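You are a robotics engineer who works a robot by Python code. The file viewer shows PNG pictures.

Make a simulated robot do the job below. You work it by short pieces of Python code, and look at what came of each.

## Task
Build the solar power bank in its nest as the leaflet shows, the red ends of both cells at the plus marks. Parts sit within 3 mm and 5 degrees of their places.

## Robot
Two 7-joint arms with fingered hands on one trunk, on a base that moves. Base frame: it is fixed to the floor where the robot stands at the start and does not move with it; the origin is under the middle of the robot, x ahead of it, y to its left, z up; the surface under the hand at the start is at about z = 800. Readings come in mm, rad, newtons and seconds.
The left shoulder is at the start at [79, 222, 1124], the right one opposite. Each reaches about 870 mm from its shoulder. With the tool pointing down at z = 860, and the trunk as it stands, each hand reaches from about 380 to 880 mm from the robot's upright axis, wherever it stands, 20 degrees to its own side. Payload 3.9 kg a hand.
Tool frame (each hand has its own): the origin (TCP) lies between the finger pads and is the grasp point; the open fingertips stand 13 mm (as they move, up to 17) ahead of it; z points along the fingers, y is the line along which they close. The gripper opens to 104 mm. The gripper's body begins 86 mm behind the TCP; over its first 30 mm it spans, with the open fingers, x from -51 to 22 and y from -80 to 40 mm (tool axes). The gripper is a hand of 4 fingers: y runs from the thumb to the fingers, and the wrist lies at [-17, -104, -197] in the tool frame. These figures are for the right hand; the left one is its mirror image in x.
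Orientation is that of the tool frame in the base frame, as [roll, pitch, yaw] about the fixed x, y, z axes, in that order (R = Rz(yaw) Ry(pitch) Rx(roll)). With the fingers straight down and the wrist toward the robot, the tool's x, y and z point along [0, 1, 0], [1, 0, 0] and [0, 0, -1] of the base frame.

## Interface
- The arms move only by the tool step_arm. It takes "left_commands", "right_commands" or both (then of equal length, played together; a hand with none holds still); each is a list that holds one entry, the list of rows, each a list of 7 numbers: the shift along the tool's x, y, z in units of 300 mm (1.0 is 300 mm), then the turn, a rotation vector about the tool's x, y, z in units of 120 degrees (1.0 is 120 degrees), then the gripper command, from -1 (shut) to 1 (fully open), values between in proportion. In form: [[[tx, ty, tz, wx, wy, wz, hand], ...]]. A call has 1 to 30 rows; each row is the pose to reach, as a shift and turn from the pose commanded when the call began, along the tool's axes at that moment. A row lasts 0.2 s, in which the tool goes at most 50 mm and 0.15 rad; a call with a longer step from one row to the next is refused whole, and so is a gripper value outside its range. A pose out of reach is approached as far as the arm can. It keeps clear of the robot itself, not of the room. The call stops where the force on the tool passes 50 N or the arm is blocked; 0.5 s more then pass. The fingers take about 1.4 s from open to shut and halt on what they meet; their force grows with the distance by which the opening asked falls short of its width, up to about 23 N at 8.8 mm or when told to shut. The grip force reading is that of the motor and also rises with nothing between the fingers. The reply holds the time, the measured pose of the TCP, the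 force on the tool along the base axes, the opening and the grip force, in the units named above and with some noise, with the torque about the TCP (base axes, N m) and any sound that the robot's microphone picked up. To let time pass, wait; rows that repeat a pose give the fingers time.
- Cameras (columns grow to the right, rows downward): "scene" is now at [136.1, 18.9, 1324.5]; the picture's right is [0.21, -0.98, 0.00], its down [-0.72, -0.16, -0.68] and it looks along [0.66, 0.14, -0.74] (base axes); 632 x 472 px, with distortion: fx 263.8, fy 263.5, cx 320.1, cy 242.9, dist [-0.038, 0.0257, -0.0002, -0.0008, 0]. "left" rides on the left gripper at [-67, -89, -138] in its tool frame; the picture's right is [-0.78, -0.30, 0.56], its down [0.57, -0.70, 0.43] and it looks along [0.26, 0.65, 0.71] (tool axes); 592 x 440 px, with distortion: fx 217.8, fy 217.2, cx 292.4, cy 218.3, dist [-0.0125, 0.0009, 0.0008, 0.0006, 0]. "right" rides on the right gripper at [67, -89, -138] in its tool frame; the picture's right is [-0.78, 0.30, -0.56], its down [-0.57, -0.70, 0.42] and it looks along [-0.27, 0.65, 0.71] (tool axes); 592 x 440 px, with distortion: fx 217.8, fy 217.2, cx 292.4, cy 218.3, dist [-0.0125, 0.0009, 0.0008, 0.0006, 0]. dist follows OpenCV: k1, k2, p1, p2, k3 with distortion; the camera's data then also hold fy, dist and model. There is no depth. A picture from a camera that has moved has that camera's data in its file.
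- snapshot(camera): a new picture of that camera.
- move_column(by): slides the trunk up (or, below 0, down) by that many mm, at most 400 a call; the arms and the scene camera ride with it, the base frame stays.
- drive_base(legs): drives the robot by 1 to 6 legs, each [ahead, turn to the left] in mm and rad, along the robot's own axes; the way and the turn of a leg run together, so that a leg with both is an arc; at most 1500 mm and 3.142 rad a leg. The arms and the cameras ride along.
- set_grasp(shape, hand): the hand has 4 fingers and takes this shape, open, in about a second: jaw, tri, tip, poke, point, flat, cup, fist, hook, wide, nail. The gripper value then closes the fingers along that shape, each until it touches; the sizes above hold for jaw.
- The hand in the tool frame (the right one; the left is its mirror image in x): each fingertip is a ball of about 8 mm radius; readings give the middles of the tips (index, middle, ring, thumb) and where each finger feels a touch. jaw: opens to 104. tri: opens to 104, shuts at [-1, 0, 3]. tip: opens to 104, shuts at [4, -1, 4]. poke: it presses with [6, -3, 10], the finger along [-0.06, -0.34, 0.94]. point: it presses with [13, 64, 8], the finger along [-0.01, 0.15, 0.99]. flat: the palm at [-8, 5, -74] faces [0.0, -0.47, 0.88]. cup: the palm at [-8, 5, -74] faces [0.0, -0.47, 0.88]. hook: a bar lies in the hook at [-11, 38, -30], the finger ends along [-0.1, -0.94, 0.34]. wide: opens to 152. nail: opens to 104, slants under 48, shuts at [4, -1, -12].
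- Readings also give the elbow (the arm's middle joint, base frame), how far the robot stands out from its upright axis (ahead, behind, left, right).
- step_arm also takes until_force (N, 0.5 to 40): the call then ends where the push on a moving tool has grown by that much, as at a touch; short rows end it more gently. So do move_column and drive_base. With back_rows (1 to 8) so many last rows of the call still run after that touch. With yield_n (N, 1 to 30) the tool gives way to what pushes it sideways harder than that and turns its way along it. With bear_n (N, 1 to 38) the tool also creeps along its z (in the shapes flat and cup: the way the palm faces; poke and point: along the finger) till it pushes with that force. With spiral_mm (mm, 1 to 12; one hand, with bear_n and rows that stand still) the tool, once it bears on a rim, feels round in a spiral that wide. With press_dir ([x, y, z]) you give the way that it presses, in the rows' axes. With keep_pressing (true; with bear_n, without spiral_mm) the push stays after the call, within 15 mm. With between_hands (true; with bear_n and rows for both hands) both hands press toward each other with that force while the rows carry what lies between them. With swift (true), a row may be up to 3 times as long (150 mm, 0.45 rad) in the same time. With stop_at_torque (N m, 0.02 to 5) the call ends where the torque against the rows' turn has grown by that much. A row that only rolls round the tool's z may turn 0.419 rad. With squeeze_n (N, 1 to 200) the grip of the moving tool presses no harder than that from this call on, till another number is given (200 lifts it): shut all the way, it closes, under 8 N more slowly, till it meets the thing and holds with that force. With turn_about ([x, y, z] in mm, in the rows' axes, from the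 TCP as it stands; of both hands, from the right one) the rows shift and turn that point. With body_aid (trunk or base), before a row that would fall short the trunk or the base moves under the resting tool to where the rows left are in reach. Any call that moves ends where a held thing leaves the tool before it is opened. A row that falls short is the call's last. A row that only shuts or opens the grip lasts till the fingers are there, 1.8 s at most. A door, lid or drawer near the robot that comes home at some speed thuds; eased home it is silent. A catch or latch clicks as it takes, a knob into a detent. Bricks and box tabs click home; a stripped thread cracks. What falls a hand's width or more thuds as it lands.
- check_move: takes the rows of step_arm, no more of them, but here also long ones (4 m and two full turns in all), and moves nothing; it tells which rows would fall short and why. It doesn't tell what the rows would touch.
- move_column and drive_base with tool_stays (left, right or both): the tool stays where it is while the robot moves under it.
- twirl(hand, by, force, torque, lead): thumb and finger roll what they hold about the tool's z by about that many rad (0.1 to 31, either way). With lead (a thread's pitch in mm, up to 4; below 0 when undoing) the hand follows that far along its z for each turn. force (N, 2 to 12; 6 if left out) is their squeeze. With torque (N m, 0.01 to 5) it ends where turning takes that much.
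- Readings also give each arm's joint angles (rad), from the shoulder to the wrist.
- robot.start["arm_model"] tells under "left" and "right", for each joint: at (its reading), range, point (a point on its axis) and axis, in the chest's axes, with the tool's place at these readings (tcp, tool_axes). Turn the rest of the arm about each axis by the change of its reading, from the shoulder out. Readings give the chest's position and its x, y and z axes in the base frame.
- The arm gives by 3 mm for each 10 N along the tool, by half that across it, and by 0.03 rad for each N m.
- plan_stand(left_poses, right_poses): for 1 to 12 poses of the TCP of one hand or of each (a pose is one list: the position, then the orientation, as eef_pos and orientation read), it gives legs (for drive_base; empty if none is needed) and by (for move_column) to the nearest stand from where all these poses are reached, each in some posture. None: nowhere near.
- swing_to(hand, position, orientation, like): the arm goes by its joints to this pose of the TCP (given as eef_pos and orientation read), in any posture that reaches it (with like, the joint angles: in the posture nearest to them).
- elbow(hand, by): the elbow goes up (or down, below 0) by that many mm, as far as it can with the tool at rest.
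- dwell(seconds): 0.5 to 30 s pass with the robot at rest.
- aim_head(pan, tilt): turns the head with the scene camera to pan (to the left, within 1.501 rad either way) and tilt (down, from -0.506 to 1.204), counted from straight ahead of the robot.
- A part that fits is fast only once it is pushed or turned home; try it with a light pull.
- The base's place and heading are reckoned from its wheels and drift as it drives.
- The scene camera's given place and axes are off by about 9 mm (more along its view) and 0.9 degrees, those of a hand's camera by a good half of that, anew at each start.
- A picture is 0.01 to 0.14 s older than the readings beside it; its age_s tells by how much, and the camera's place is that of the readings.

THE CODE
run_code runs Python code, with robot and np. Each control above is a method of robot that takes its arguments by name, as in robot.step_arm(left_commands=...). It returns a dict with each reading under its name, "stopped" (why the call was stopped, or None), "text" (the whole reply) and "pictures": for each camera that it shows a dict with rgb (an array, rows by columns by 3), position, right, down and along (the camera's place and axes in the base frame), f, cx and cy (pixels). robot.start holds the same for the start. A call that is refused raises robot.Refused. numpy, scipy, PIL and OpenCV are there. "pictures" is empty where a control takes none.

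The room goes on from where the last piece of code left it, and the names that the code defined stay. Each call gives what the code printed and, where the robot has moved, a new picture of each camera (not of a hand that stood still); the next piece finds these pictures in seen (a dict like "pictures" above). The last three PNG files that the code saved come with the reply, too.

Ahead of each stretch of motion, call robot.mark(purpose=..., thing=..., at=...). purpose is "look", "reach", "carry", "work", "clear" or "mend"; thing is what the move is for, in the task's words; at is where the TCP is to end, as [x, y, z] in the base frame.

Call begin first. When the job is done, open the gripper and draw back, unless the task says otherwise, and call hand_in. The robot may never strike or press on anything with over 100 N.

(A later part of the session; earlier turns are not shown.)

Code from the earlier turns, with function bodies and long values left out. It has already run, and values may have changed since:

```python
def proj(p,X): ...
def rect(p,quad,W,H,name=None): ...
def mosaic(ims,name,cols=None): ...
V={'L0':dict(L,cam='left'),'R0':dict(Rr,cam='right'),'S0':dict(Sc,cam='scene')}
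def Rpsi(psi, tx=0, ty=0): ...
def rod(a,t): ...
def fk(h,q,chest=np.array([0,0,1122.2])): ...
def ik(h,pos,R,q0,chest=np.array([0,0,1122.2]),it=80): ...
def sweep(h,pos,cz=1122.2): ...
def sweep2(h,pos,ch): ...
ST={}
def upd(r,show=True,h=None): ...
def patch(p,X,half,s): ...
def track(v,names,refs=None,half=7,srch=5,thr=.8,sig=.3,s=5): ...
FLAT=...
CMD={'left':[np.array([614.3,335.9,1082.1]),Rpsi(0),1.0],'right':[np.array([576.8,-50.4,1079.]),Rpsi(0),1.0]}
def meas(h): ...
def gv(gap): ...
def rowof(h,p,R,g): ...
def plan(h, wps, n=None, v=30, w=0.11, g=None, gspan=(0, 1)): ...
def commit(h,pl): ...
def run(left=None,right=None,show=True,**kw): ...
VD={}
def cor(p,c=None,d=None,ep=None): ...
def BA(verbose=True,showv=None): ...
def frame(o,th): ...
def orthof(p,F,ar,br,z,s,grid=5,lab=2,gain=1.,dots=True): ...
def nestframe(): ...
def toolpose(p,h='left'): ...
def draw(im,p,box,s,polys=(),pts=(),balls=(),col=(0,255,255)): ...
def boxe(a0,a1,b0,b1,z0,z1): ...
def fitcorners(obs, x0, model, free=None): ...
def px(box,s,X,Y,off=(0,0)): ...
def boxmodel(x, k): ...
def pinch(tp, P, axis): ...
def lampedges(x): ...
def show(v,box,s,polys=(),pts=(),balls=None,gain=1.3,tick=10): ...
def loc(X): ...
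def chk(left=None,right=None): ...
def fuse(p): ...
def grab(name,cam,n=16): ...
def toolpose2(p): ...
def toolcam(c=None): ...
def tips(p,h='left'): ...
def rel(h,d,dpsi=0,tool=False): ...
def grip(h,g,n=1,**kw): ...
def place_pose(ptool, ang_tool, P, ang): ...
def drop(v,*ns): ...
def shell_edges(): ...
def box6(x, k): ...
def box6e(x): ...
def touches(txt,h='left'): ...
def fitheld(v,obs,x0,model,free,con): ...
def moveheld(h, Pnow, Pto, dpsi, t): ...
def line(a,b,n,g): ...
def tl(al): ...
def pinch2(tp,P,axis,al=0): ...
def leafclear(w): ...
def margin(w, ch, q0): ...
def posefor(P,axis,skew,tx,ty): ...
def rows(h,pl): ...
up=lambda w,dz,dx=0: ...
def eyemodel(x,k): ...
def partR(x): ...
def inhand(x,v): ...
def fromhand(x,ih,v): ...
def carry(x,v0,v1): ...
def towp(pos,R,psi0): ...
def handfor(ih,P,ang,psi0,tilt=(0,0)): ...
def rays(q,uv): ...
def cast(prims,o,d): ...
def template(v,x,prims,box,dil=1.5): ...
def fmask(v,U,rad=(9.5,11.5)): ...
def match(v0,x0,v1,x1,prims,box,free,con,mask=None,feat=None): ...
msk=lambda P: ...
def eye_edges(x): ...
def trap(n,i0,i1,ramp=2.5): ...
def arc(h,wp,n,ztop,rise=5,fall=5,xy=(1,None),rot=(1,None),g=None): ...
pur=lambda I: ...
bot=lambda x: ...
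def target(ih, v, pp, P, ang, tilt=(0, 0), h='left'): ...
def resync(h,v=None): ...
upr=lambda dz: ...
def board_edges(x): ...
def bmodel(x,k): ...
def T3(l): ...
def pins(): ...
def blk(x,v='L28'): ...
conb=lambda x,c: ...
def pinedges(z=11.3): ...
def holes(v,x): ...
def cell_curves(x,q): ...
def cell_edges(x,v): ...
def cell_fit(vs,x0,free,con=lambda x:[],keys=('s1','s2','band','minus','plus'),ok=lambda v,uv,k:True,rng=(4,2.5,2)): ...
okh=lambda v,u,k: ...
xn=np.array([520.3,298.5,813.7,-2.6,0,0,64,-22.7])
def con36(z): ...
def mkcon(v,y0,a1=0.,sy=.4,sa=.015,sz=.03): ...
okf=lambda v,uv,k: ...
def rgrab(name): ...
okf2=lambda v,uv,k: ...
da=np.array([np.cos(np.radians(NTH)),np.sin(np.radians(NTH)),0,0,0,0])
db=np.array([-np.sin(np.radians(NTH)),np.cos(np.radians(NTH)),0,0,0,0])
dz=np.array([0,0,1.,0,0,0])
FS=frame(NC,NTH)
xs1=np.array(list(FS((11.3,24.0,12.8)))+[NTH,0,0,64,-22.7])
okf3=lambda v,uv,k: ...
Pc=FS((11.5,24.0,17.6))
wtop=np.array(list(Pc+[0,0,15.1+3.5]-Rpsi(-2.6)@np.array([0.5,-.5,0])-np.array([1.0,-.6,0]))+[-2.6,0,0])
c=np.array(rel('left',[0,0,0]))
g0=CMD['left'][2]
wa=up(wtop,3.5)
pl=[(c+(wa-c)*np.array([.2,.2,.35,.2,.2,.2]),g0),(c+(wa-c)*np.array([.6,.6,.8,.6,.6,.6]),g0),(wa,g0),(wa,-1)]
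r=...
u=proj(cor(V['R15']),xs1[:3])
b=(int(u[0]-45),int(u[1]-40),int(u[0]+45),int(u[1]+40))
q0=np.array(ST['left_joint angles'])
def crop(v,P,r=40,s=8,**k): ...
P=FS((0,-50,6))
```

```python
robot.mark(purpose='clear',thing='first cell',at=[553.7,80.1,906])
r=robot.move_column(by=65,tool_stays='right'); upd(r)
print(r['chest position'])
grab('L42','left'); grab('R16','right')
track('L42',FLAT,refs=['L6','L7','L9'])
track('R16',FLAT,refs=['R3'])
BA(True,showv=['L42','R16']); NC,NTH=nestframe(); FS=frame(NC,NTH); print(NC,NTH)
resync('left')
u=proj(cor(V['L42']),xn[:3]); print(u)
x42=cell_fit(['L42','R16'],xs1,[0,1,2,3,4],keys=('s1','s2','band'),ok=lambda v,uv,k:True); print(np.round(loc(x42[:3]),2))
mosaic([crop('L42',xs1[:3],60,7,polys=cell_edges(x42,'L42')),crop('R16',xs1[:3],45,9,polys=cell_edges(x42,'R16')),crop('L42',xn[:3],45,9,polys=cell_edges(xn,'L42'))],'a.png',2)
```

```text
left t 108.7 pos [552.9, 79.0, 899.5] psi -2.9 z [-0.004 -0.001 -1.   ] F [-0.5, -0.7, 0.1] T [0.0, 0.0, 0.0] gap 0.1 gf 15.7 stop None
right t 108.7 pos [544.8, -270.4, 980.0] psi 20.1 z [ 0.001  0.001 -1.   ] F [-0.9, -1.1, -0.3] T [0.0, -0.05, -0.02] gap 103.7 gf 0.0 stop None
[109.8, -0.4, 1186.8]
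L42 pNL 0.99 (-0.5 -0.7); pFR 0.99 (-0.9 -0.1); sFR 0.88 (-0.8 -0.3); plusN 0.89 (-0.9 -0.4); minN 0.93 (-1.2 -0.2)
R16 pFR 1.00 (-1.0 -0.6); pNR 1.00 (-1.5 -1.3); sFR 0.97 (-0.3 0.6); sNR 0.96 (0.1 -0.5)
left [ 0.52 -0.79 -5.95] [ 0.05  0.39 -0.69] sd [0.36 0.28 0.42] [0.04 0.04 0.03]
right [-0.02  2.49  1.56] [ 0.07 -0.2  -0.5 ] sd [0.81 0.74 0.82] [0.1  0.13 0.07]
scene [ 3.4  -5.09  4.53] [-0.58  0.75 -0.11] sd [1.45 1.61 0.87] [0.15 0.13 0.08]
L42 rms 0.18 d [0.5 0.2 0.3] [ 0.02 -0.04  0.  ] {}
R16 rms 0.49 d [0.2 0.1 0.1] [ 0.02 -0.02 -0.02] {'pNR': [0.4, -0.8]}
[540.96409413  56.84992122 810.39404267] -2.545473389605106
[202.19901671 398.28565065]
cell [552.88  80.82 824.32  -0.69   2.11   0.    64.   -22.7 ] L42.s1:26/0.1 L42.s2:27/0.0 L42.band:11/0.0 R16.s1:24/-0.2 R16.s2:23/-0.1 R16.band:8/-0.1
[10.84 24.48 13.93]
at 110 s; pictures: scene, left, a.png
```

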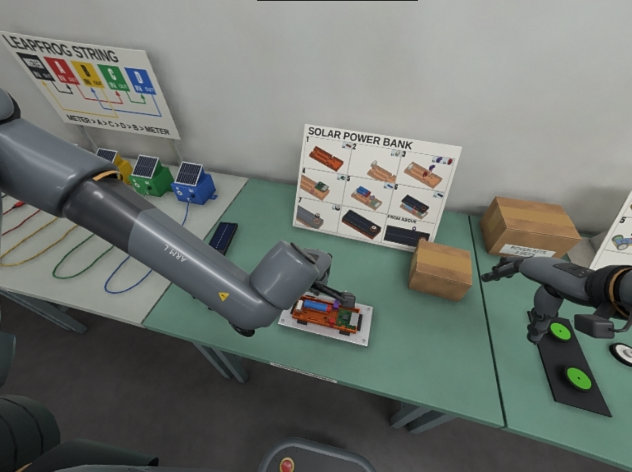

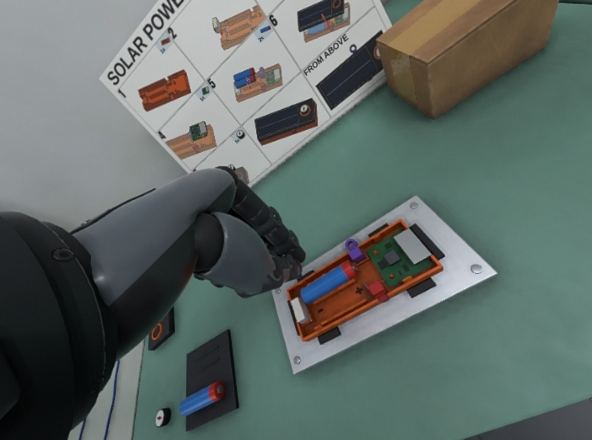

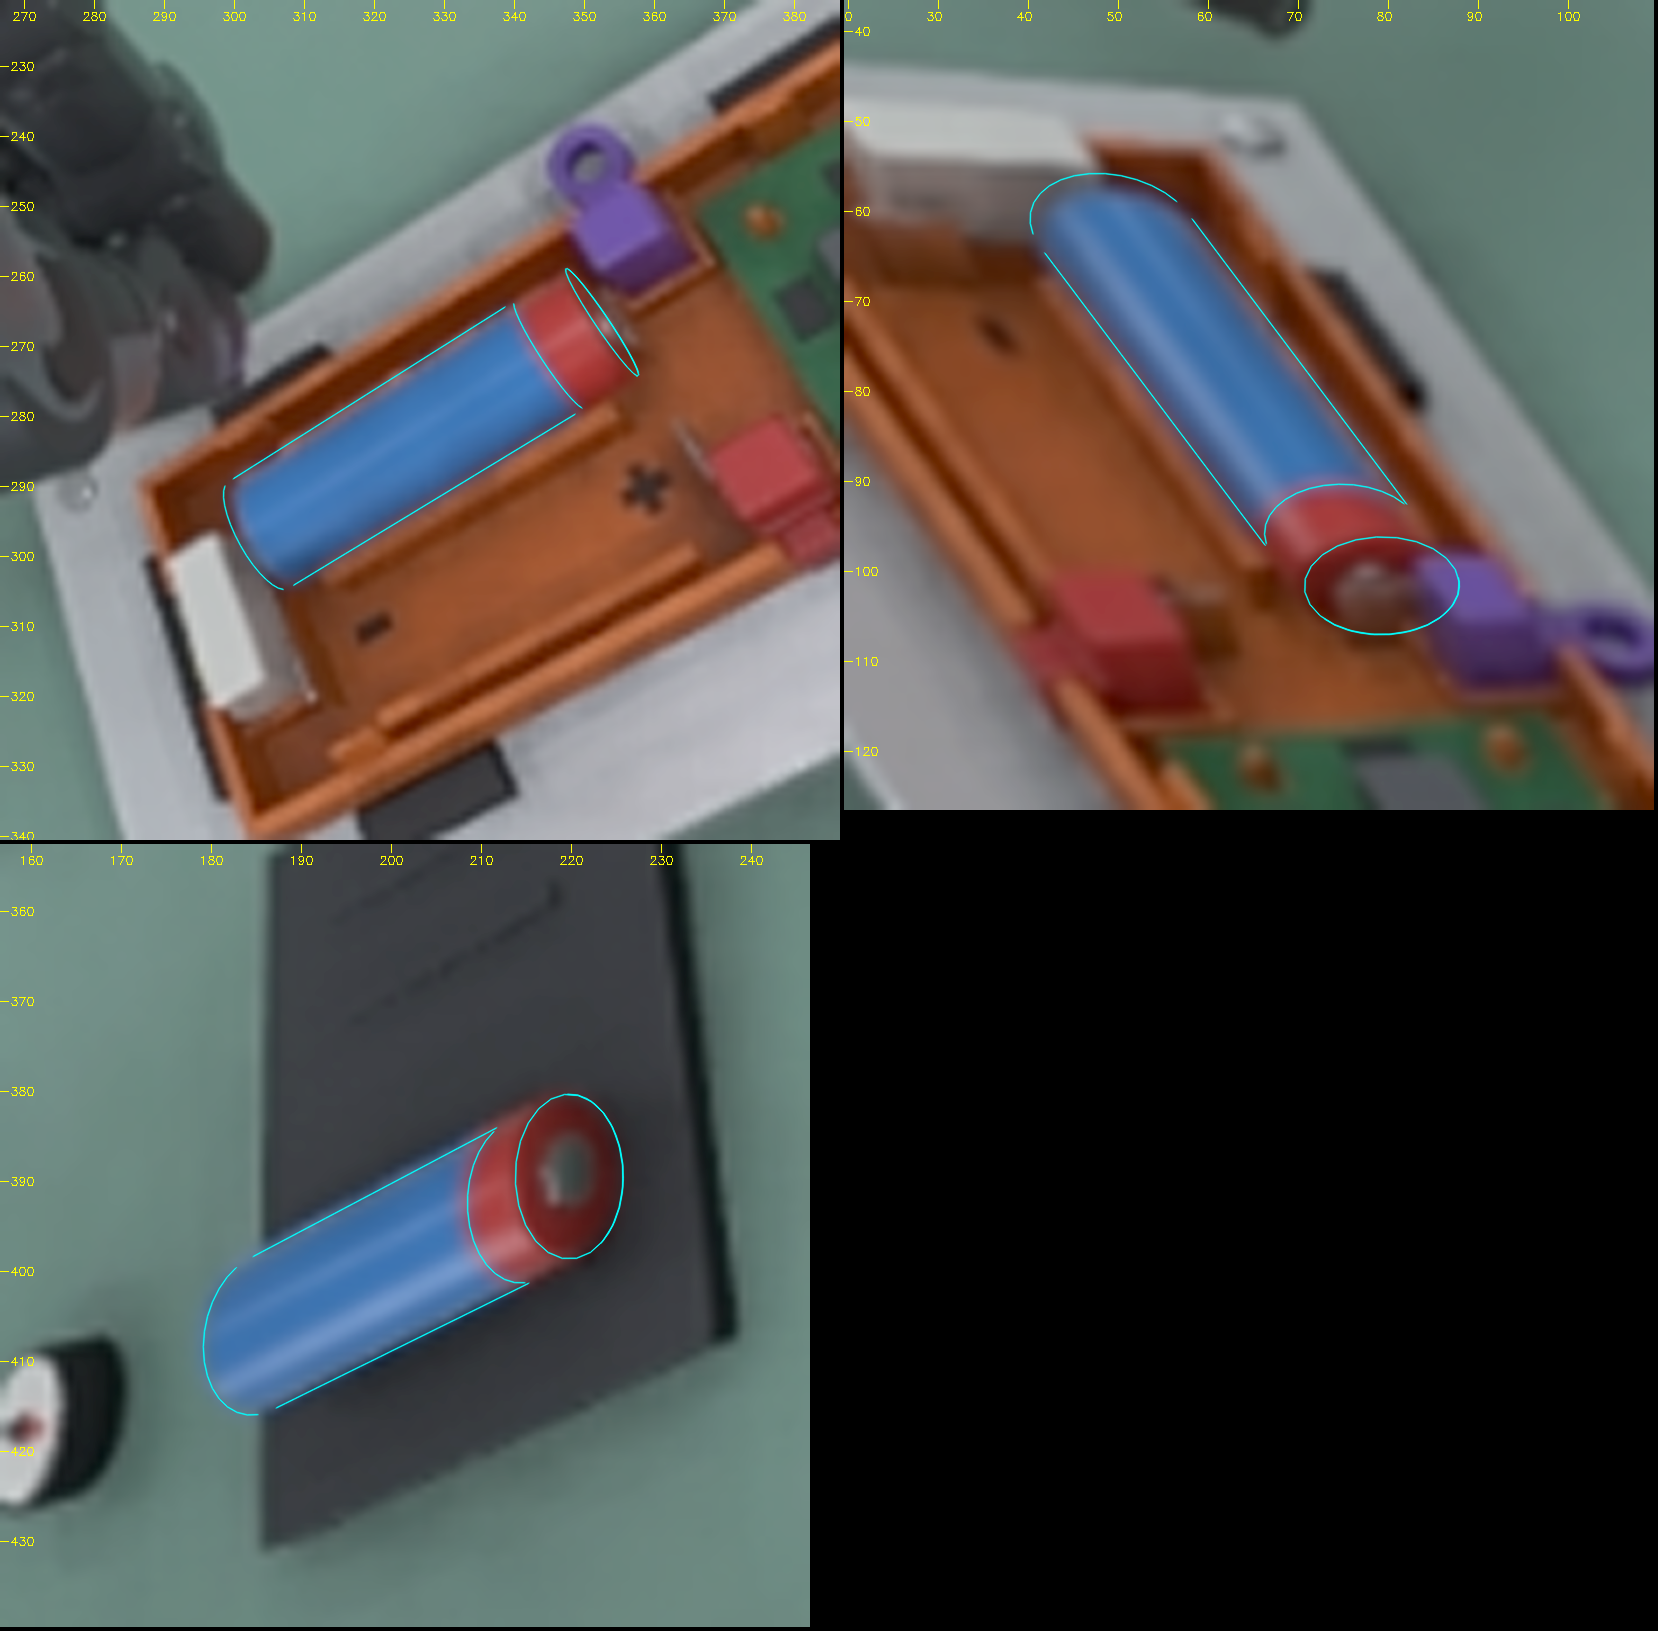

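```python
xn2=cell_fit(['L42','L32','L33'],xn,[0,1,2,3],keys=('s1','s2','band','minus'))
xn=xn2
wpick=np.array(list(xn[:3]-Rpsi(-2.6,-3,0)@np.array([0,-.3,8.3]))+[-2.6,-3,0]); print(wpick)
robot.mark(purpose='reach',thing='second cell',at=list(wpick[:3]))
pl=plan('left',[tuple(up(wpick,42)+[3,-40,0,0,0,0]),tuple(up(wpick,21))],n=11,g=gv(34),gspan=(0,.5))
print(np.round([p[0][:3] for p in pl]))
if chk(pl):
    r=run(pl)
    grab('L43','left')
    track('L43',FLAT,refs=['L6','L7','L9','L42'])
    BA(False)
    x43=cell_fit(['L43'],xn,[0,1,3],keys=('s1','s2','band'),ok=lambda v,uv,k:uv[0]>306)
    print(toolpose2(V['L43'])[0]-CMD['left'][0])
    mosaic([show('L43',(250,210,380,330),8,polys=cell_edges(xn,'L43'))],'a.png',1)
```

```text
cell [519.6  297.79 813.86  -2.81   0.     0.    64.   -22.7 ] L42.s1:24/-0.2 L42.s2:22/-0.4 L42.band:11/0.3 L42.minus:15/0.1 L32.s1:27/0.2 L32.s2:22/0.2 L32.band:15/0.6 L32.minus:14/0.6 L33.s1:12/-0.1 L33.s2:12/-0.7 L33.minus:11/0.5
[519.46699346 297.79135341 822.16713147  -2.6         -3.           0.        ]
[[552.  85. 899.]
 [548. 101. 899.]
 [542. 128. 896.]
 [537. 154. 892.]
 [533. 180. 887.]
 [529. 205. 880.]
 [525. 230. 873.]
 [523. 255. 865.]
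 [521. 279. 854.]
 [520. 293. 846.]
 [519. 298. 843.]]
['left hand would fall short: row 3, 4, 5, 6, 7 (row 3: joint 3, 4 at its end (1 is at the shoulder); short by 6.0 mm and 0.0 rad; another posture of the arm reaches the last pose; with body_aid the robot looks for a place from which the rows are in reach)']
at 110 s; pictures: scene
```

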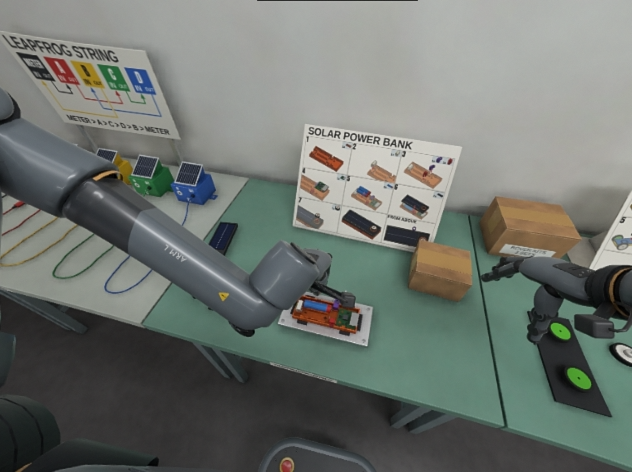

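```python
wpick=np.array(list(xn[:3]-Rpsi(-2.6,0,0)@np.array([0,-.3,8.3]))+[-2.6,0,0])
pl=plan('left',[(553,150,866,-2.6,0,0),(540,240,852,-2.6,0,0),tuple(up(wpick,21))],n=11,g=gv(34),gspan=(0,.5))
print(np.round([p[0][:3] for p in pl]).tolist())
if chk(pl):
    r=run(pl)
    grab('L43','left')
    track('L43',FLAT,refs=['L6','L7','L9','L42'])
    BA(False)
    x43=cell_fit(['L43'],xn,[0,1,3],keys=('s1','s2','band'),ok=lambda v,uv,k:uv[0]>306)
    print(toolpose2(V['L43'])[0]-CMD['left'][0])
    mosaic([show('L43',(250,210,380,330),8,polys=cell_edges(xn,'L43'))],'a.png',1)
```

```text
[[553.0, 84.0, 897.0], [553.0, 98.0, 888.0], [553.0, 122.0, 876.0], [553.0, 147.0, 867.0], [552.0, 173.0, 861.0], [548.0, 200.0, 857.0], [543.0, 227.0, 854.0], [537.0, 253.0, 850.0], [528.0, 278.0, 846.0], [522.0, 293.0, 844.0], [520.0, 298.0, 843.0]]
['every row is in reach']
left t 112.7 pos [517.5, 297.8, 844.1] psi -2.4 z [-0.004  0.001 -1.   ] F [0.9, 0.2, -0.6] T [-0.04, 0.02, 0.0] gap 34.8 gf 0.0 stop None
   | left joints allow a turn about the tool's z of: [0.524, -1.745]
   meas-cmd left [-2.4  0.   0.9] [0.07 0.2  0.21] tips [-8.9, 24.6, 4.7] [-0.1, -25.6, 2.9] q [1.29, 1.859, -2.211, 2.416, -0.038, -0.593, 1.754]
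L43 pNL 0.96 (-0.7 -0.4)
cell [519.89 298.98 813.86  -0.96   0.     0.    64.   -22.7 ] L43.s1:13/-0.2 L43.s2:8/-1.1 L43.band:15/-0.0
[-1.59696665  1.21330491  1.6041452 ]
at 113 s; pictures: scene, left, a.png
```

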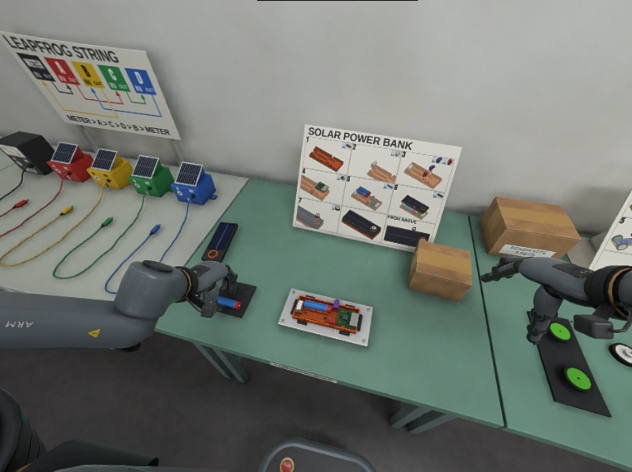

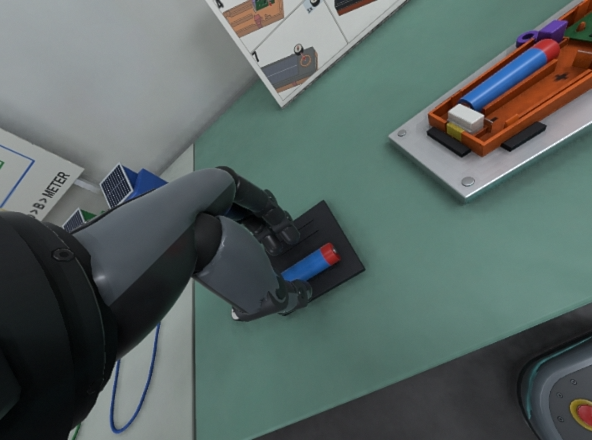

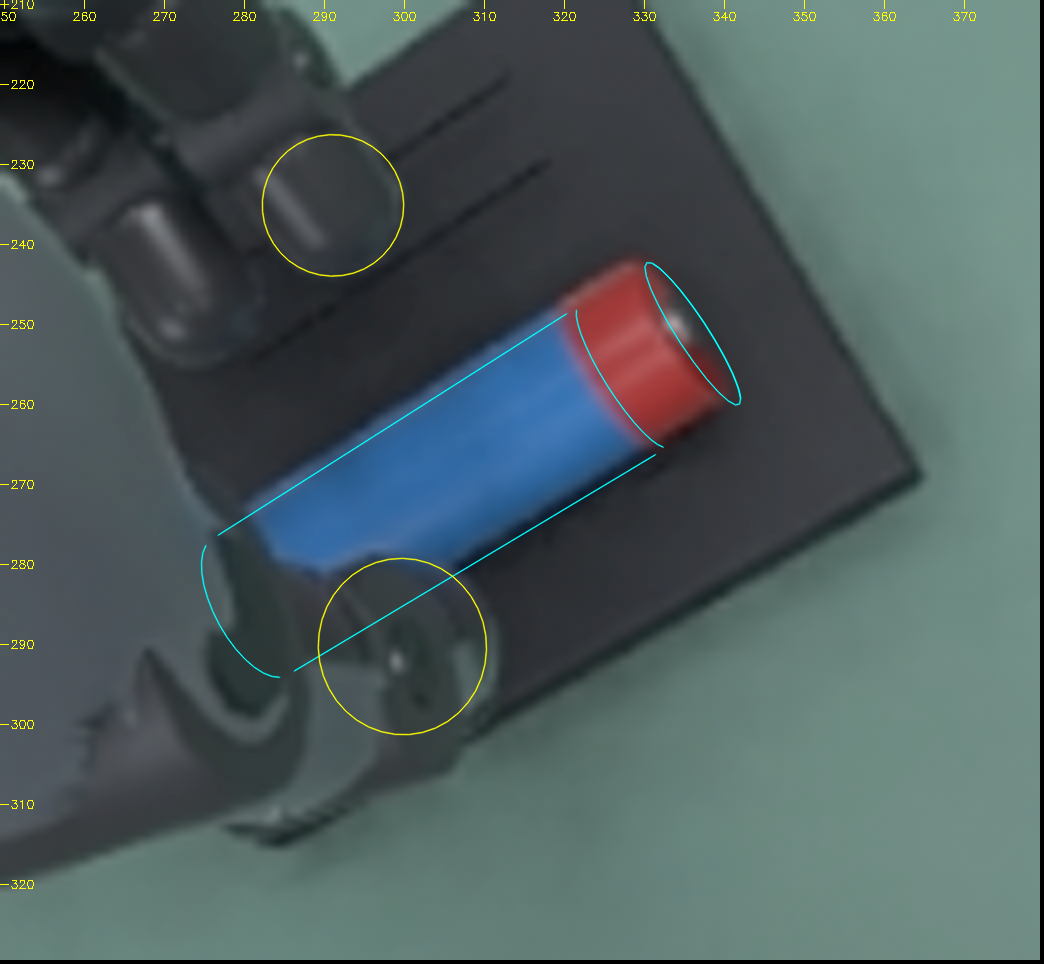

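```python
t,R=toolpose2(V['L43']); c=np.array(rel('left',[0,0,0]))
w=c.copy(); w[:3]+=np.array([520.2,298.6,823.0])-t; print(w)
pl=[(c+(w-c)*np.array([f1,f1,f2,1,1,1]),CMD['left'][2]) for f1,f2 in((.5,.2),(1,.45),(1,.7),(1,.9),(1,1))]
r=run(pl,until_force=2.5)
if not r['stopped']:
    r=grip('left',-1,n=2,squeeze_n=10)
    print(r['left_fingertips'])
grab('L44','left')
x44=cell_fit(['L44'],xn,[0,1,2,3,4],mkcon('L44',-.5,-.015),keys=('s1','s2','band'),ok=okf); print(np.round(inhand(x44,'L44')[0],2))
mosaic([show('L44',(260,210,360,310),8,polys=cell_edges(x44,'L44'))],'a.png',1)
```

```text
[521.79696665 297.38669509 821.3958548   -2.6          0.           0.        ]
left t 114.1 pos [521.9, 297.6, 821.7] psi -2.4 z [-0.004 -0.001 -1.   ] F [-0.9, -0.8, -1.3] T [0.0, 0.0, 0.02] gap 34.8 gf 0.1 stop None
   | left joints allow a turn about the tool's z of: [6.283, -1.745]
   meas-cmd left [0.1 0.2 0.3] [-0.05  0.21  0.21] tips [-8.9, 24.6, 4.7] [-0.1, -25.6, 2.9] q [1.239, 1.782, -2.201, 2.346, -0.124, -0.592, 1.861]
left t 115.8 pos [521.8, 297.9, 821.6] psi -2.4 z [-0.004  0.001 -1.   ] F [-1.0, 0.2, 0.0] T [-0.01, -0.02, -0.02] gap 16.0 gf 10.3 stop None
   | left_mean force: [0.08, -0.07, 0.16] | left_touch: [[-8.4, 8.0, 4.7], [10.8, 8.2, 5.0], -, [0.2, -8.8, 5.0]] | right_mean force: [-0.04, 0.16, 0.03] | left joints allow a turn about the tool's z of: [6.283, -1.745]
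   meas-cmd left [0.  0.5 0.2] [0.07 0.2  0.21] tips [-7.9, 14.5, 3.9] [0.3, -15.8, 1.7] q [1.239, 1.782, -2.201, 2.346, -0.124, -0.592, 1.861]
[[-7.9, 14.5, 3.9], [10.5, 12.6, 2.4], [29.3, -7.0, -57.0], [0.3, -15.8, 1.7]]
cell [521.12 297.83 814.65  -2.67  -0.07   0.    64.   -22.7 ] L44.s1:9/-0.5 L44.s2:2/-0.8 L44.band:15/-0.0
[-0.23 -0.63  7.24]
at 116 s; pictures: scene, left, a.png
```

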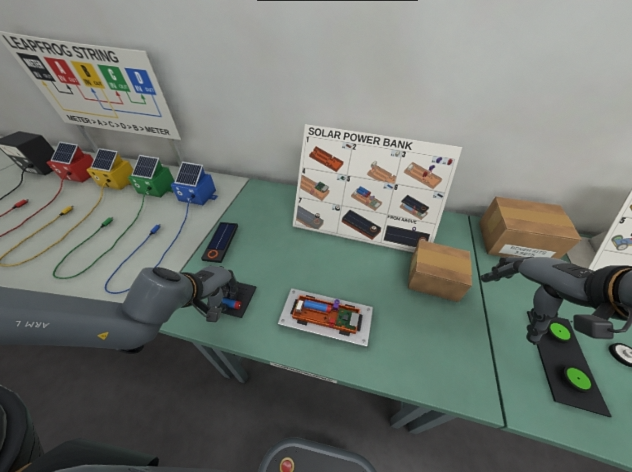

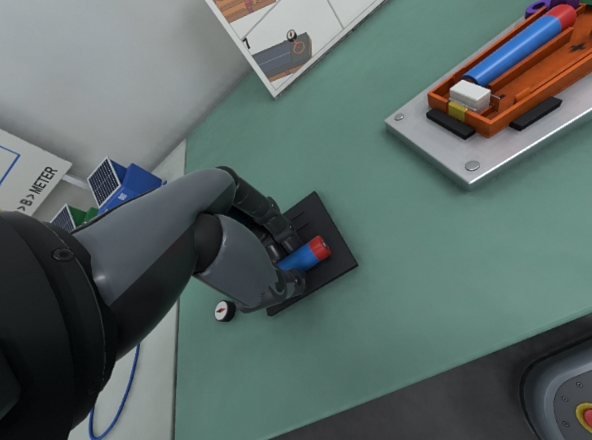

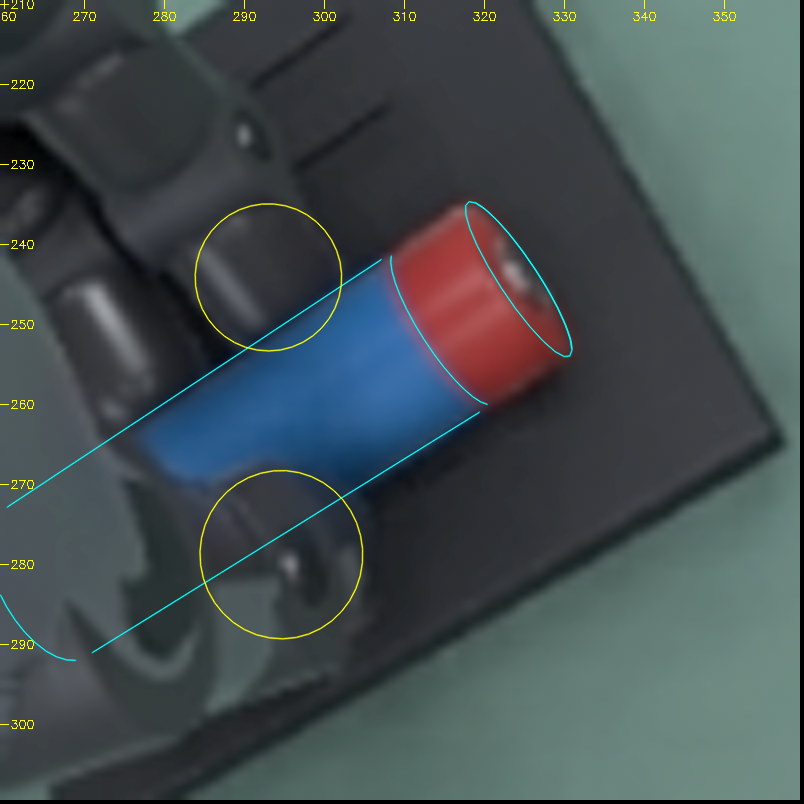

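```python
ihc=inhand(x44,'L44')
tx=-11
wh=np.array(list(FS((-10.7,24.0,33.5))-Rpsi(-2.8,tx,0)@ihc[0])+[-2.8,tx,0]); print(wh)
robot.mark(purpose='carry',thing='second cell',at=list(wh[:3]-[0,0,13]))
c=np.array(rel('left',[0,0,0]))
pl=[(up(c,2),-1),(up(c,7),-1),(up(c,15,1),-1),(up(c,24,4)+[0,-6,0,0,0,0],-1)]
W=np.array([pl[-1][0],[533,268,853,-2.6,0,0],[541,215,857,-2.6,-1,0],[540,150,859,-2.7,-4,0],[wh[0]+2,wh[1]+14,857,-2.8,-9.5,0],wh])
from scipy.interpolate import PchipInterpolator
s=np.r_[0,np.cumsum(np.linalg.norm(np.diff(W[:,:3],axis=0),axis=1))]; f=PchipInterpolator(s,W)
vel=np.array([.55,.85,1,1,1,1,1,.9,.7,.45,.25,.1]); pl+=[(q,-1) for q in f(np.cumsum(vel)/vel.sum()*s[-1])]
print(np.round([p[0] for p in pl]).tolist())
if chk(pl):
    r=run(pl)
    grab('L45','left')
    def rgrab(name,ref='R16'):
        p=grab(name,'right')
        for k in('position','right','down','along'): p[k]=V[ref][k]
        VD[name]=VD[ref].copy(); return p
    rgrab('R17')
    track('L45',FLAT,refs=['L6','L7','L9','L37','L39'])
    BA(False); NC,NTH=nestframe(); FS=frame(NC,NTH); print(NC,NTH,np.round(VD['L45'],3))
    x45=carry(x44,'L44','L45'); print(np.round(loc(x45[:3]),2),x45[3:6])
    mosaic([show('L45',(265,215,365,315),9,polys=cell_edges(x45,'L45')+shell_edges()),crop('R17',x45[:3],45,10,polys=cell_edges(x45,'R17')+shell_edges())],'a.png',2)
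```

```text
[530.59169606  81.56661024 851.12439068  -2.8        -11.           0.        ]
[[522.0, 297.0, 823.0, -3.0, 0.0, 0.0], [522.0, 297.0, 828.0, -3.0, 0.0, 0.0], [523.0, 297.0, 836.0, -3.0, 0.0, 0.0], [526.0, 291.0, 845.0, -3.0, 0.0, 0.0], [530.0, 279.0, 850.0, -3.0, 0.0, 0.0], [535.0, 260.0, 854.0, -3.0, -0.0, 0.0], [539.0, 236.0, 856.0, -3.0, -0.0, 0.0], [541.0, 211.0, 857.0, -3.0, -1.0, 0.0], [541.0, 187.0, 858.0, -3.0, -2.0, 0.0], [540.0, 163.0, 859.0, -3.0, -3.0, 0.0], [539.0, 138.0, 859.0, -3.0, -5.0, 0.0], [536.0, 116.0, 858.0, -3.0, -7.0, 0.0], [533.0, 100.0, 857.0, -3.0, -9.0, 0.0], [532.0, 89.0, 855.0, -3.0, -10.0, 0.0], [531.0, 84.0, 852.0, -3.0, -11.0, 0.0], [531.0, 82.0, 851.0, -3.0, -11.0, 0.0]]
['every row is in reach']
left t 119.4 pos [529.9, 82.3, 851.8] psi -2.5 z [ 0.187 -0.005 -0.982] F [0.3, 0.4, 0.0] T [0.01, 0.02, 0.02] gap 14.1 gf 10.1 stop None
   | left_touch: [[-7.7, 7.9, 5.0], [10.9, 7.4, 4.5], -, [0.5, -9.6, 4.0]] | left joints allow a turn about the tool's z of: [5.236, -1.047]
   meas-cmd left [-0.7  0.7  0.7] [0.18 0.19 0.29] tips [-7.6, 12.5, 3.9] [0.3, -15.8, 1.7] q [1.25, 1.079, -2.025, 2.436, -0.019, -1.37, 2.093]
L45 pNL 0.99 (0.2 0.5); pFR 1.00 (0.6 -0.1); sFR 0.96 (0.5 -0.0); plusN 0.89 (0.0 0.4)
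[540.95434823  56.8385557  810.40803049] -2.534079225267079 [ 0.055 -0.146 -0.309  0.     0.    -0.   ]
[-10.58  25.14  33.9 ] [ -2.77982725   0.09236892 -11.04494891]
Traceback (most recent call last):
  File "code106", line 23, in <module>
    mosaic([show('L45',(265,215,365,315),9,polys=cell_edges(x45,'L45')+shell_edges()),crop('R17',x45[:3],45,10,polys=cell_edges(x45,'R17')+shell_edges())],'a.png',2)
                                                                                      ~~~~^^^^^^^^^^^^^^^^^^^^^^^^^^^^^^^^^^^^^^^^^^^^^^^^^^^^^^^^^^^^^^^
  File "code101", line 2, in crop
    u=proj(cor(V[v]),P); b=(int(u[0]-r),int(u[1]-r),int(u[0]+r),int(u[1]+r)); return show(v,b,s,balls=[],**k)
                                                                                     ~~~~^^^^^^^^^^^^^^^^^^^^
  File "code20", line 12, in show
    return draw(zoom(p,box,s,gain=gain,tick=tick),p,box,s,polys,pts,balls)
                ~~~~^^^^^^^^^^^^^^^^^^^^^^^^^^^^^
  File "code2", line 49, in zoom
    im=cv2.resize(p['rgb'][y0:y1,x0:x1],None,fx=s,fy=s,interpolation=cv2.INTER_CUBIC)
cv2.error: OpenCV(4.12.0) /io/opencv/modules/imgproc/src/resize.cpp:4208: error: (-215:Assertion failed) !ssize.empty() in function 'resize'
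at 119 s; pictures: scene, left
```

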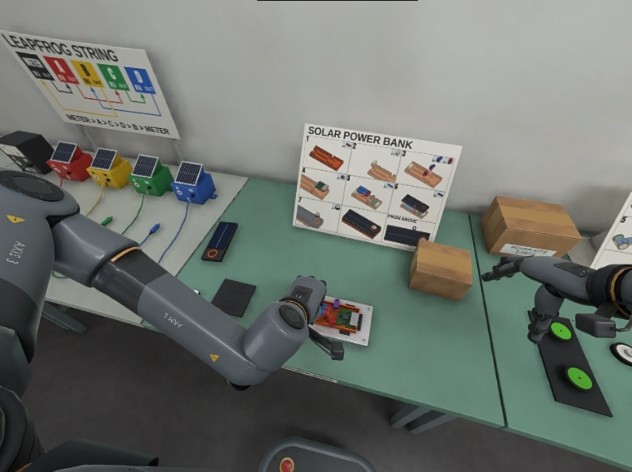

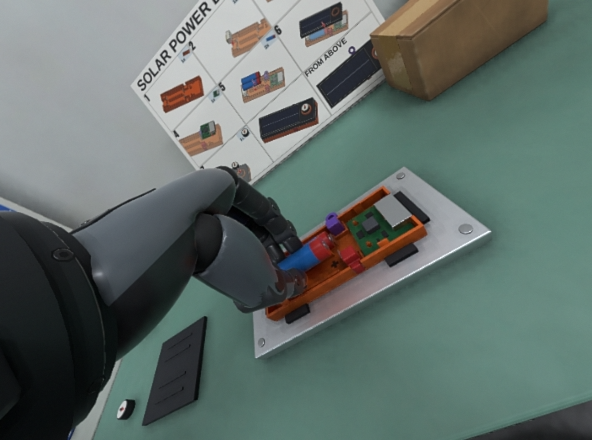

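```python
def crop(v,P,r=40,s=8,**k):
    u=proj(cor(V[v]),P); H,W=V[v]['rgb'].shape[:2]
    x0=int(np.clip(u[0]-r,0,W-2*r)); y0=int(np.clip(u[1]-r,0,H-2*r)); k.setdefault('balls',[])
    return show(v,(x0,y0,x0+2*r,y0+2*r),s,**k)
okf4=lambda v,uv,k: (k=='band' or (k=='s2' and uv[0]>304)) if v[0]=='L' else (k=='band')
x45b=cell_fit(['L45','R17'],x45,[0,1,2],mkcon('L45',-1.0,-.015),keys=('s2','band'),ok=okf4); print(np.round(loc(x45b[:3]),2),np.round(inhand(x45b,'L45')[0],2))
mosaic([show('L45',(265,215,365,315),9,polys=cell_edges(x45b,'L45')+shell_edges()),crop('R17',x45b[:3],45,10,polys=cell_edges(x45b,'R17')+shell_edges())],'a.png',2)
```

```text
cell [531.18  82.42 844.28  -2.78   0.09 -11.04  64.   -22.7 ] L45.s2:2/-1.0 L45.band:11/0.0 R17.band:10/-0.1
[-10.9   25.12  33.88] [-0.24 -0.96  7.2 ]
at 119 s; pictures: a.png
```

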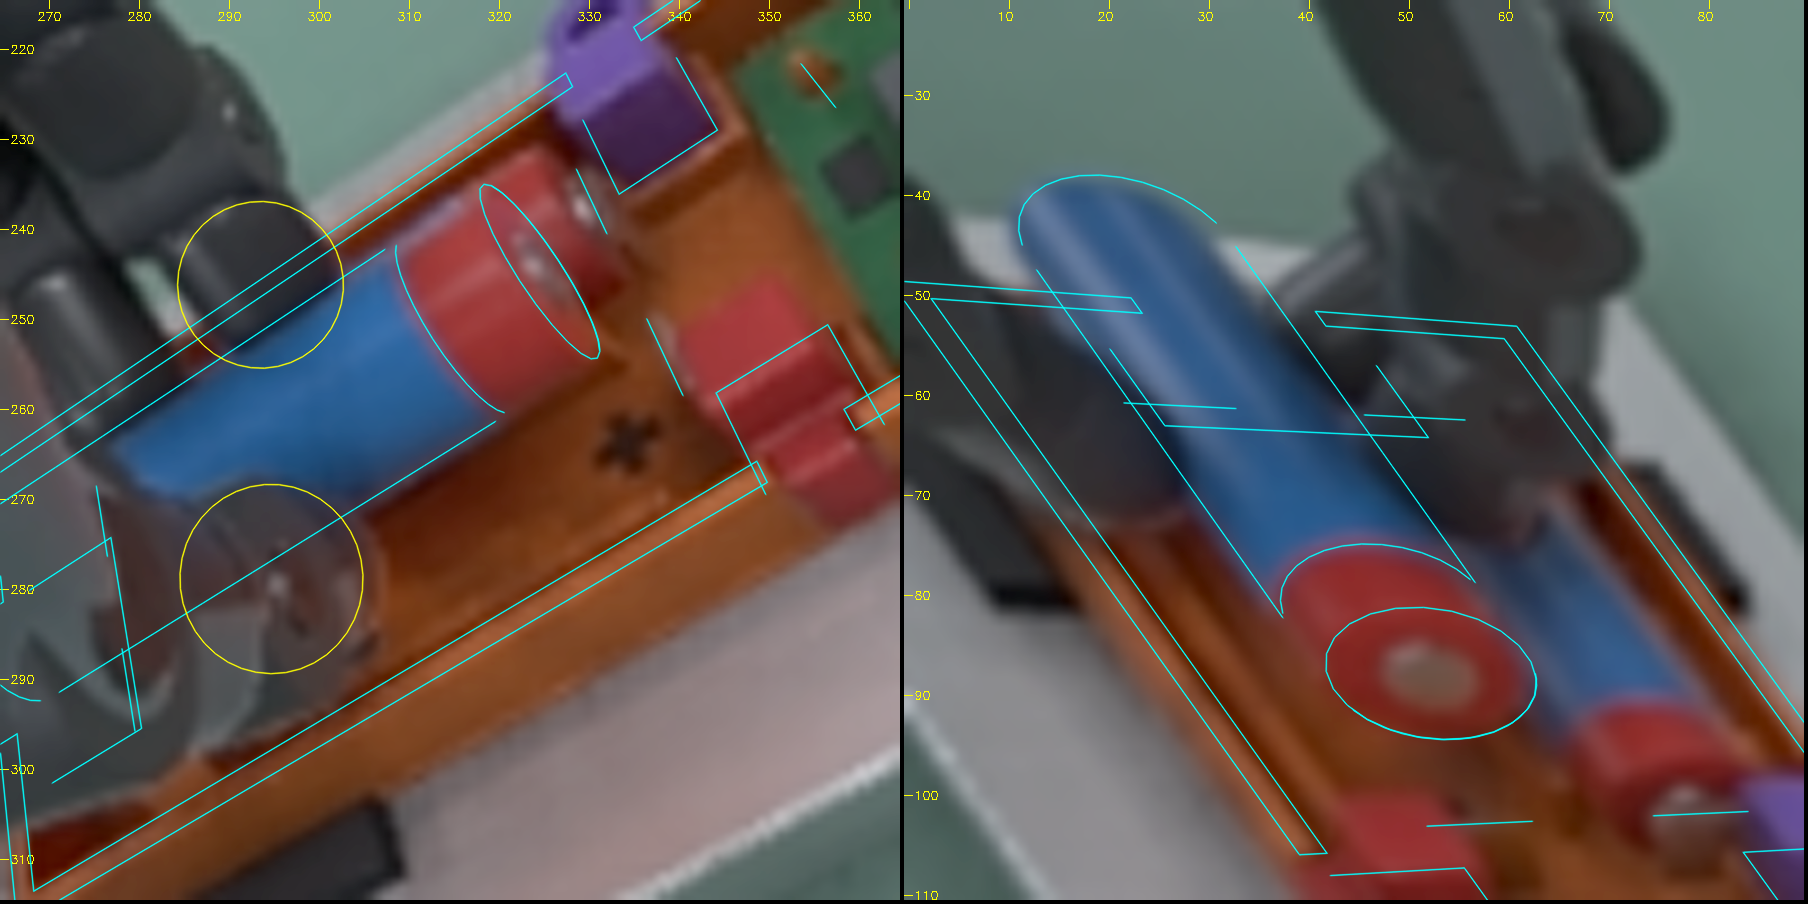

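```python
c=np.array(rel('left',[0,0,0]))
w1=c+.4*da-1.1*db
pl=[(c+(w1-c)*.7-1.5*dz,-1),(w1-4.5*dz,-1),(w1-7.5*dz,-1)]+line(w1-7.5*dz,w1-17.5*dz,7,-1)
r=run(pl,until_force=2.2)
grab('L46','left'); rgrab('R18')
track('L46',FLAT,refs=['L6','L7','L9','L37','L39'])
BA(False); NC,NTH=nestframe(); FS=frame(NC,NTH)
x46=carry(x45b,'L45','L46'); print(np.round(loc(x46[:3]),2),x46[3:6])
mosaic([show('L46',(265,215,365,315),9,polys=cell_edges(x46,'L46')+shell_edges()),crop('R18',x46[:3],45,10,polys=cell_edges(x46,'R18')+shell_edges())],'a.png',2)
```

```text
left t 121.3 pos [530.5, 81.3, 841.9] psi -2.6 z [ 0.185 -0.006 -0.983] F [-0.3, -0.6, 0.9] T [-0.06, 0.03, -0.01] gap 14.2 gf 10.0 stop stopped in row 7 (left hand): the force on the tool changed by as much as was asked; the commanded pose now lies on the row's line, as far along as the tool got
   | left_touch: [[-8.4, 8.8, 4.3], [10.0, 7.0, 4.4], -, [0.9, -10.9, 5.0]] | left joints allow a turn about the tool's z of: [5.411, -1.047] | stopped in row 7 (left hand): the force on the tool changed by as much as was asked; the commanded pose now lies on the row's line, as far along as the tool got
   meas-cmd left [0. 0. 0.] [0.13 0.3  0.23] tips [-7.6, 12.5, 3.9] [0.3, -15.8, 1.7] q [1.229, 1.058, -2.026, 2.41, -0.037, -1.367, 2.1]
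L46 pNL 0.99 (0.3 0.9); pFR 1.00 (1.2 -0.5); sFR 0.97 (1.0 -0.6)
[-11.13  23.88  24.05] [ -2.77057234   0.05224973 -10.95455671]
at 121 s; pictures: scene, left, a.png
```

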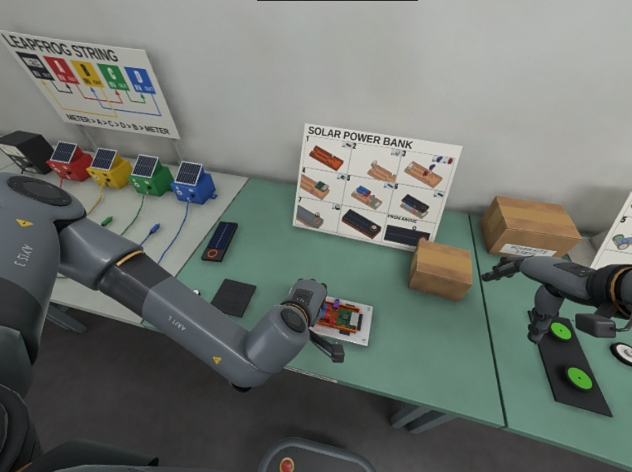

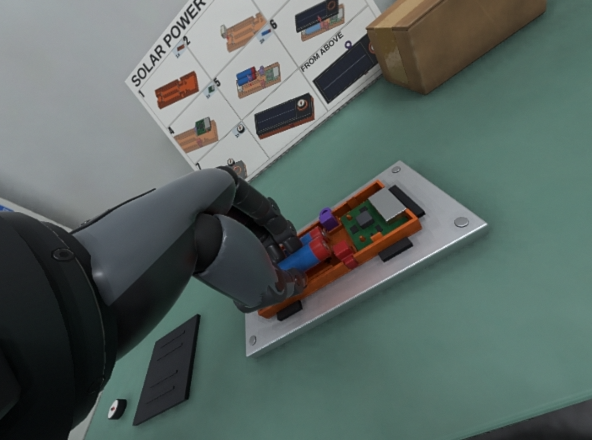

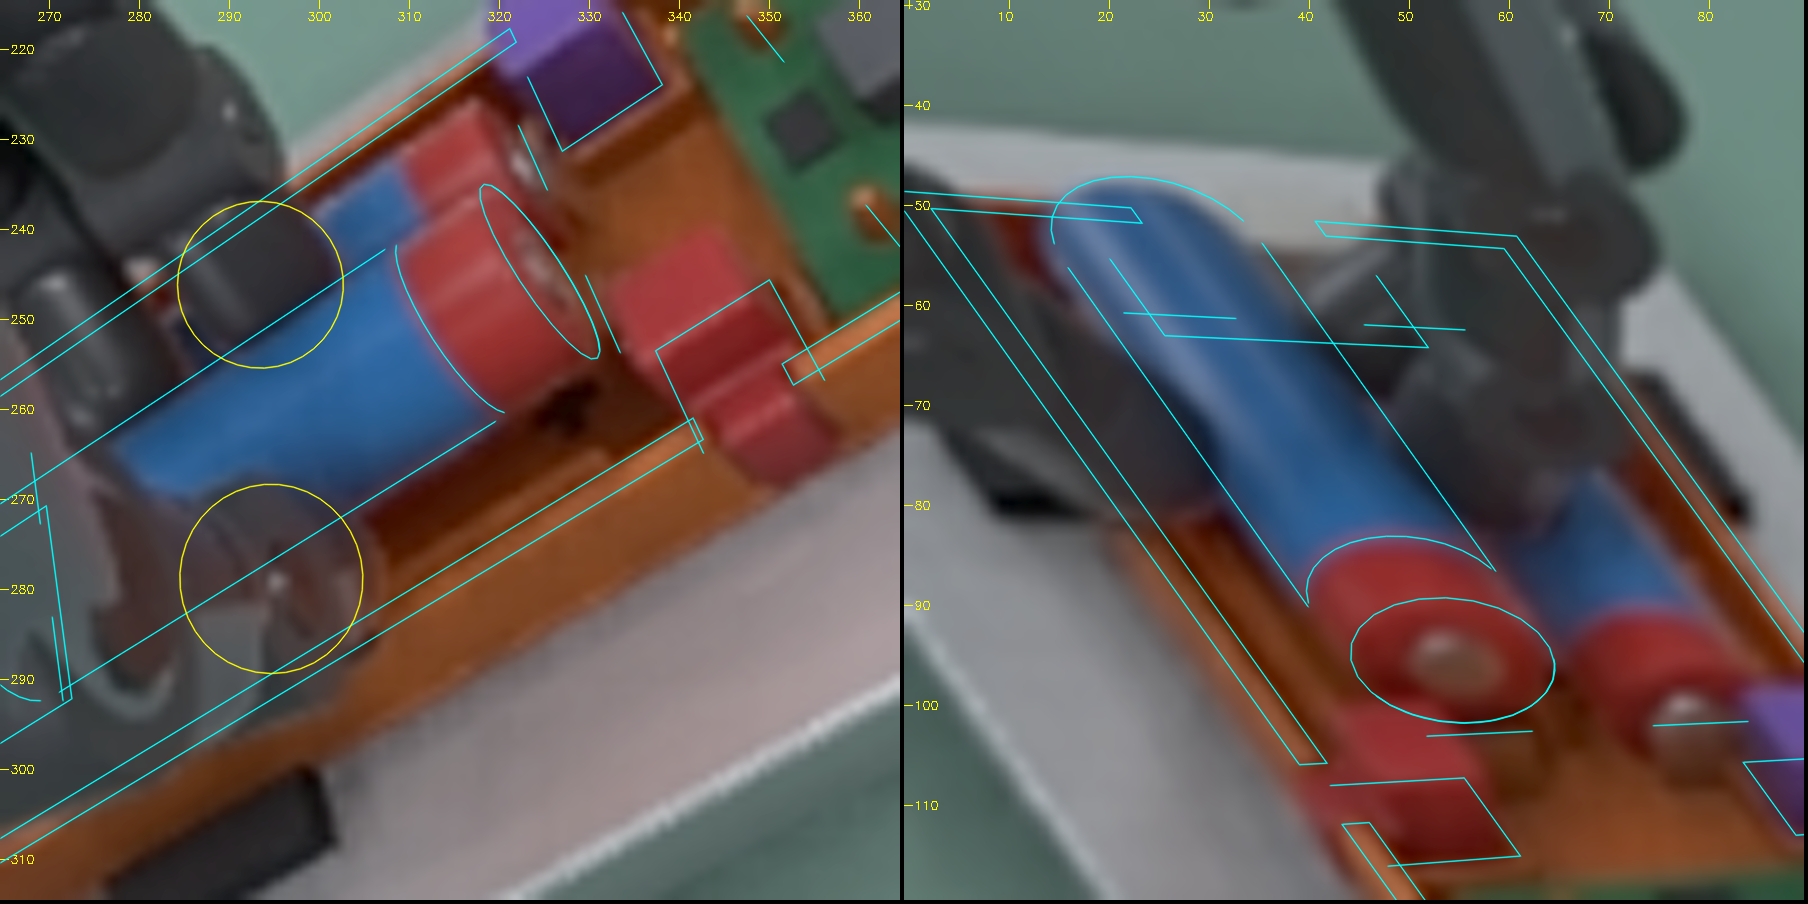

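```python
def ftavg(n=40):
    F=[];T=[];C=[]
    for i in range(n):
        r=robot.snapshot(camera='left')
        if 'left_force' not in r: print(r.keys()); return
        F.append(r['left_force']);T.append(r['left_torque']);C.append(r.get('left_touch'))
    print('F',np.round(np.mean(F,0),2),np.round(np.std(F,0),2),'T',np.round(np.mean(T,0),3),np.round(np.std(T,0),3))
    for k in range(4):
        c=[x[k] for x in C if x and x[k] is not None]
        if c: print(k,len(c),np.round(np.mean(c,0),2),np.round(np.std(c,0),2))
ftavg(30)
print(np.round(loc(tips(V['L46'])),1))
```

```text
dict_keys(['stopped', 'text', 'taken', 'pictures'])
[[  1.5  16.5  29.8]
 [  2.5  35.2  29.6]
 [-28.1  54.1  93.2]
 [-26.8  24.4  26.7]]
at 121 s; pictures: none, as the robot has not moved
```

```python
resync('left')
c=np.array(rel('left',[0,0,0]))
w1=c+.9*db+.2*da
pl=[(w1+.3*dz,-1),(w1,-1)]+line(w1,w1-6*dz,6,-1)
r=run(pl,until_force=2.2)
grab('L47','left'); rgrab('R19')
track('L47',FLAT,refs=['L6','L7','L9','L37','L39'])
BA(False); NC,NTH=nestframe(); FS=frame(NC,NTH)
x47=carry(x45b,'L45','L47'); print(np.round(loc(x47[:3]),2),x47[3:6])
mosaic([show('L47',(265,215,365,315),9,polys=cell_edges(x47,'L47')+shell_edges()),crop('R19',x47[:3],45,10,polys=cell_edges(x47,'R19')+shell_edges())],'a.png',2)
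```

```text
left t 122.8 pos [530.3, 82.4, 841.5] psi -2.6 z [ 0.185 -0.006 -0.983] F [-1.0, -0.4, 0.6] T [-0.02, 0.03, -0.03] gap 14.1 gf 10.2 stop stopped in row 5 (left hand): the force on the tool changed by as much as was asked; the commanded pose now lies on the row's line, as far along as the tool got
   | left_touch: [[-7.4, 8.0, 4.9], [10.5, 7.5, 5.6], -, [0.7, -11.2, 4.3]] | left joints allow a turn about the tool's z of: [5.411, -1.047] | stopped in row 5 (left hand): the force on the tool changed by as much as was asked; the commanded pose now lies on the row's line, as far along as the tool got
   meas-cmd left [0. 0. 0.] [ 0.  0. -0.] tips [-7.6, 12.5, 3.9] [0.3, -15.8, 1.7] q [1.227, 1.063, -2.026, 2.409, -0.037, -1.363, 2.098]
L47 pNL 0.99 (-0.7 -0.6); pFR 1.00 (-0.5 -0.3); sFR 0.96 (-0.8 -0.4)
[-10.34  25.02  23.93] [ -2.78348627   0.03396057 -10.98797022]
at 123 s; pictures: scene, a.png
```

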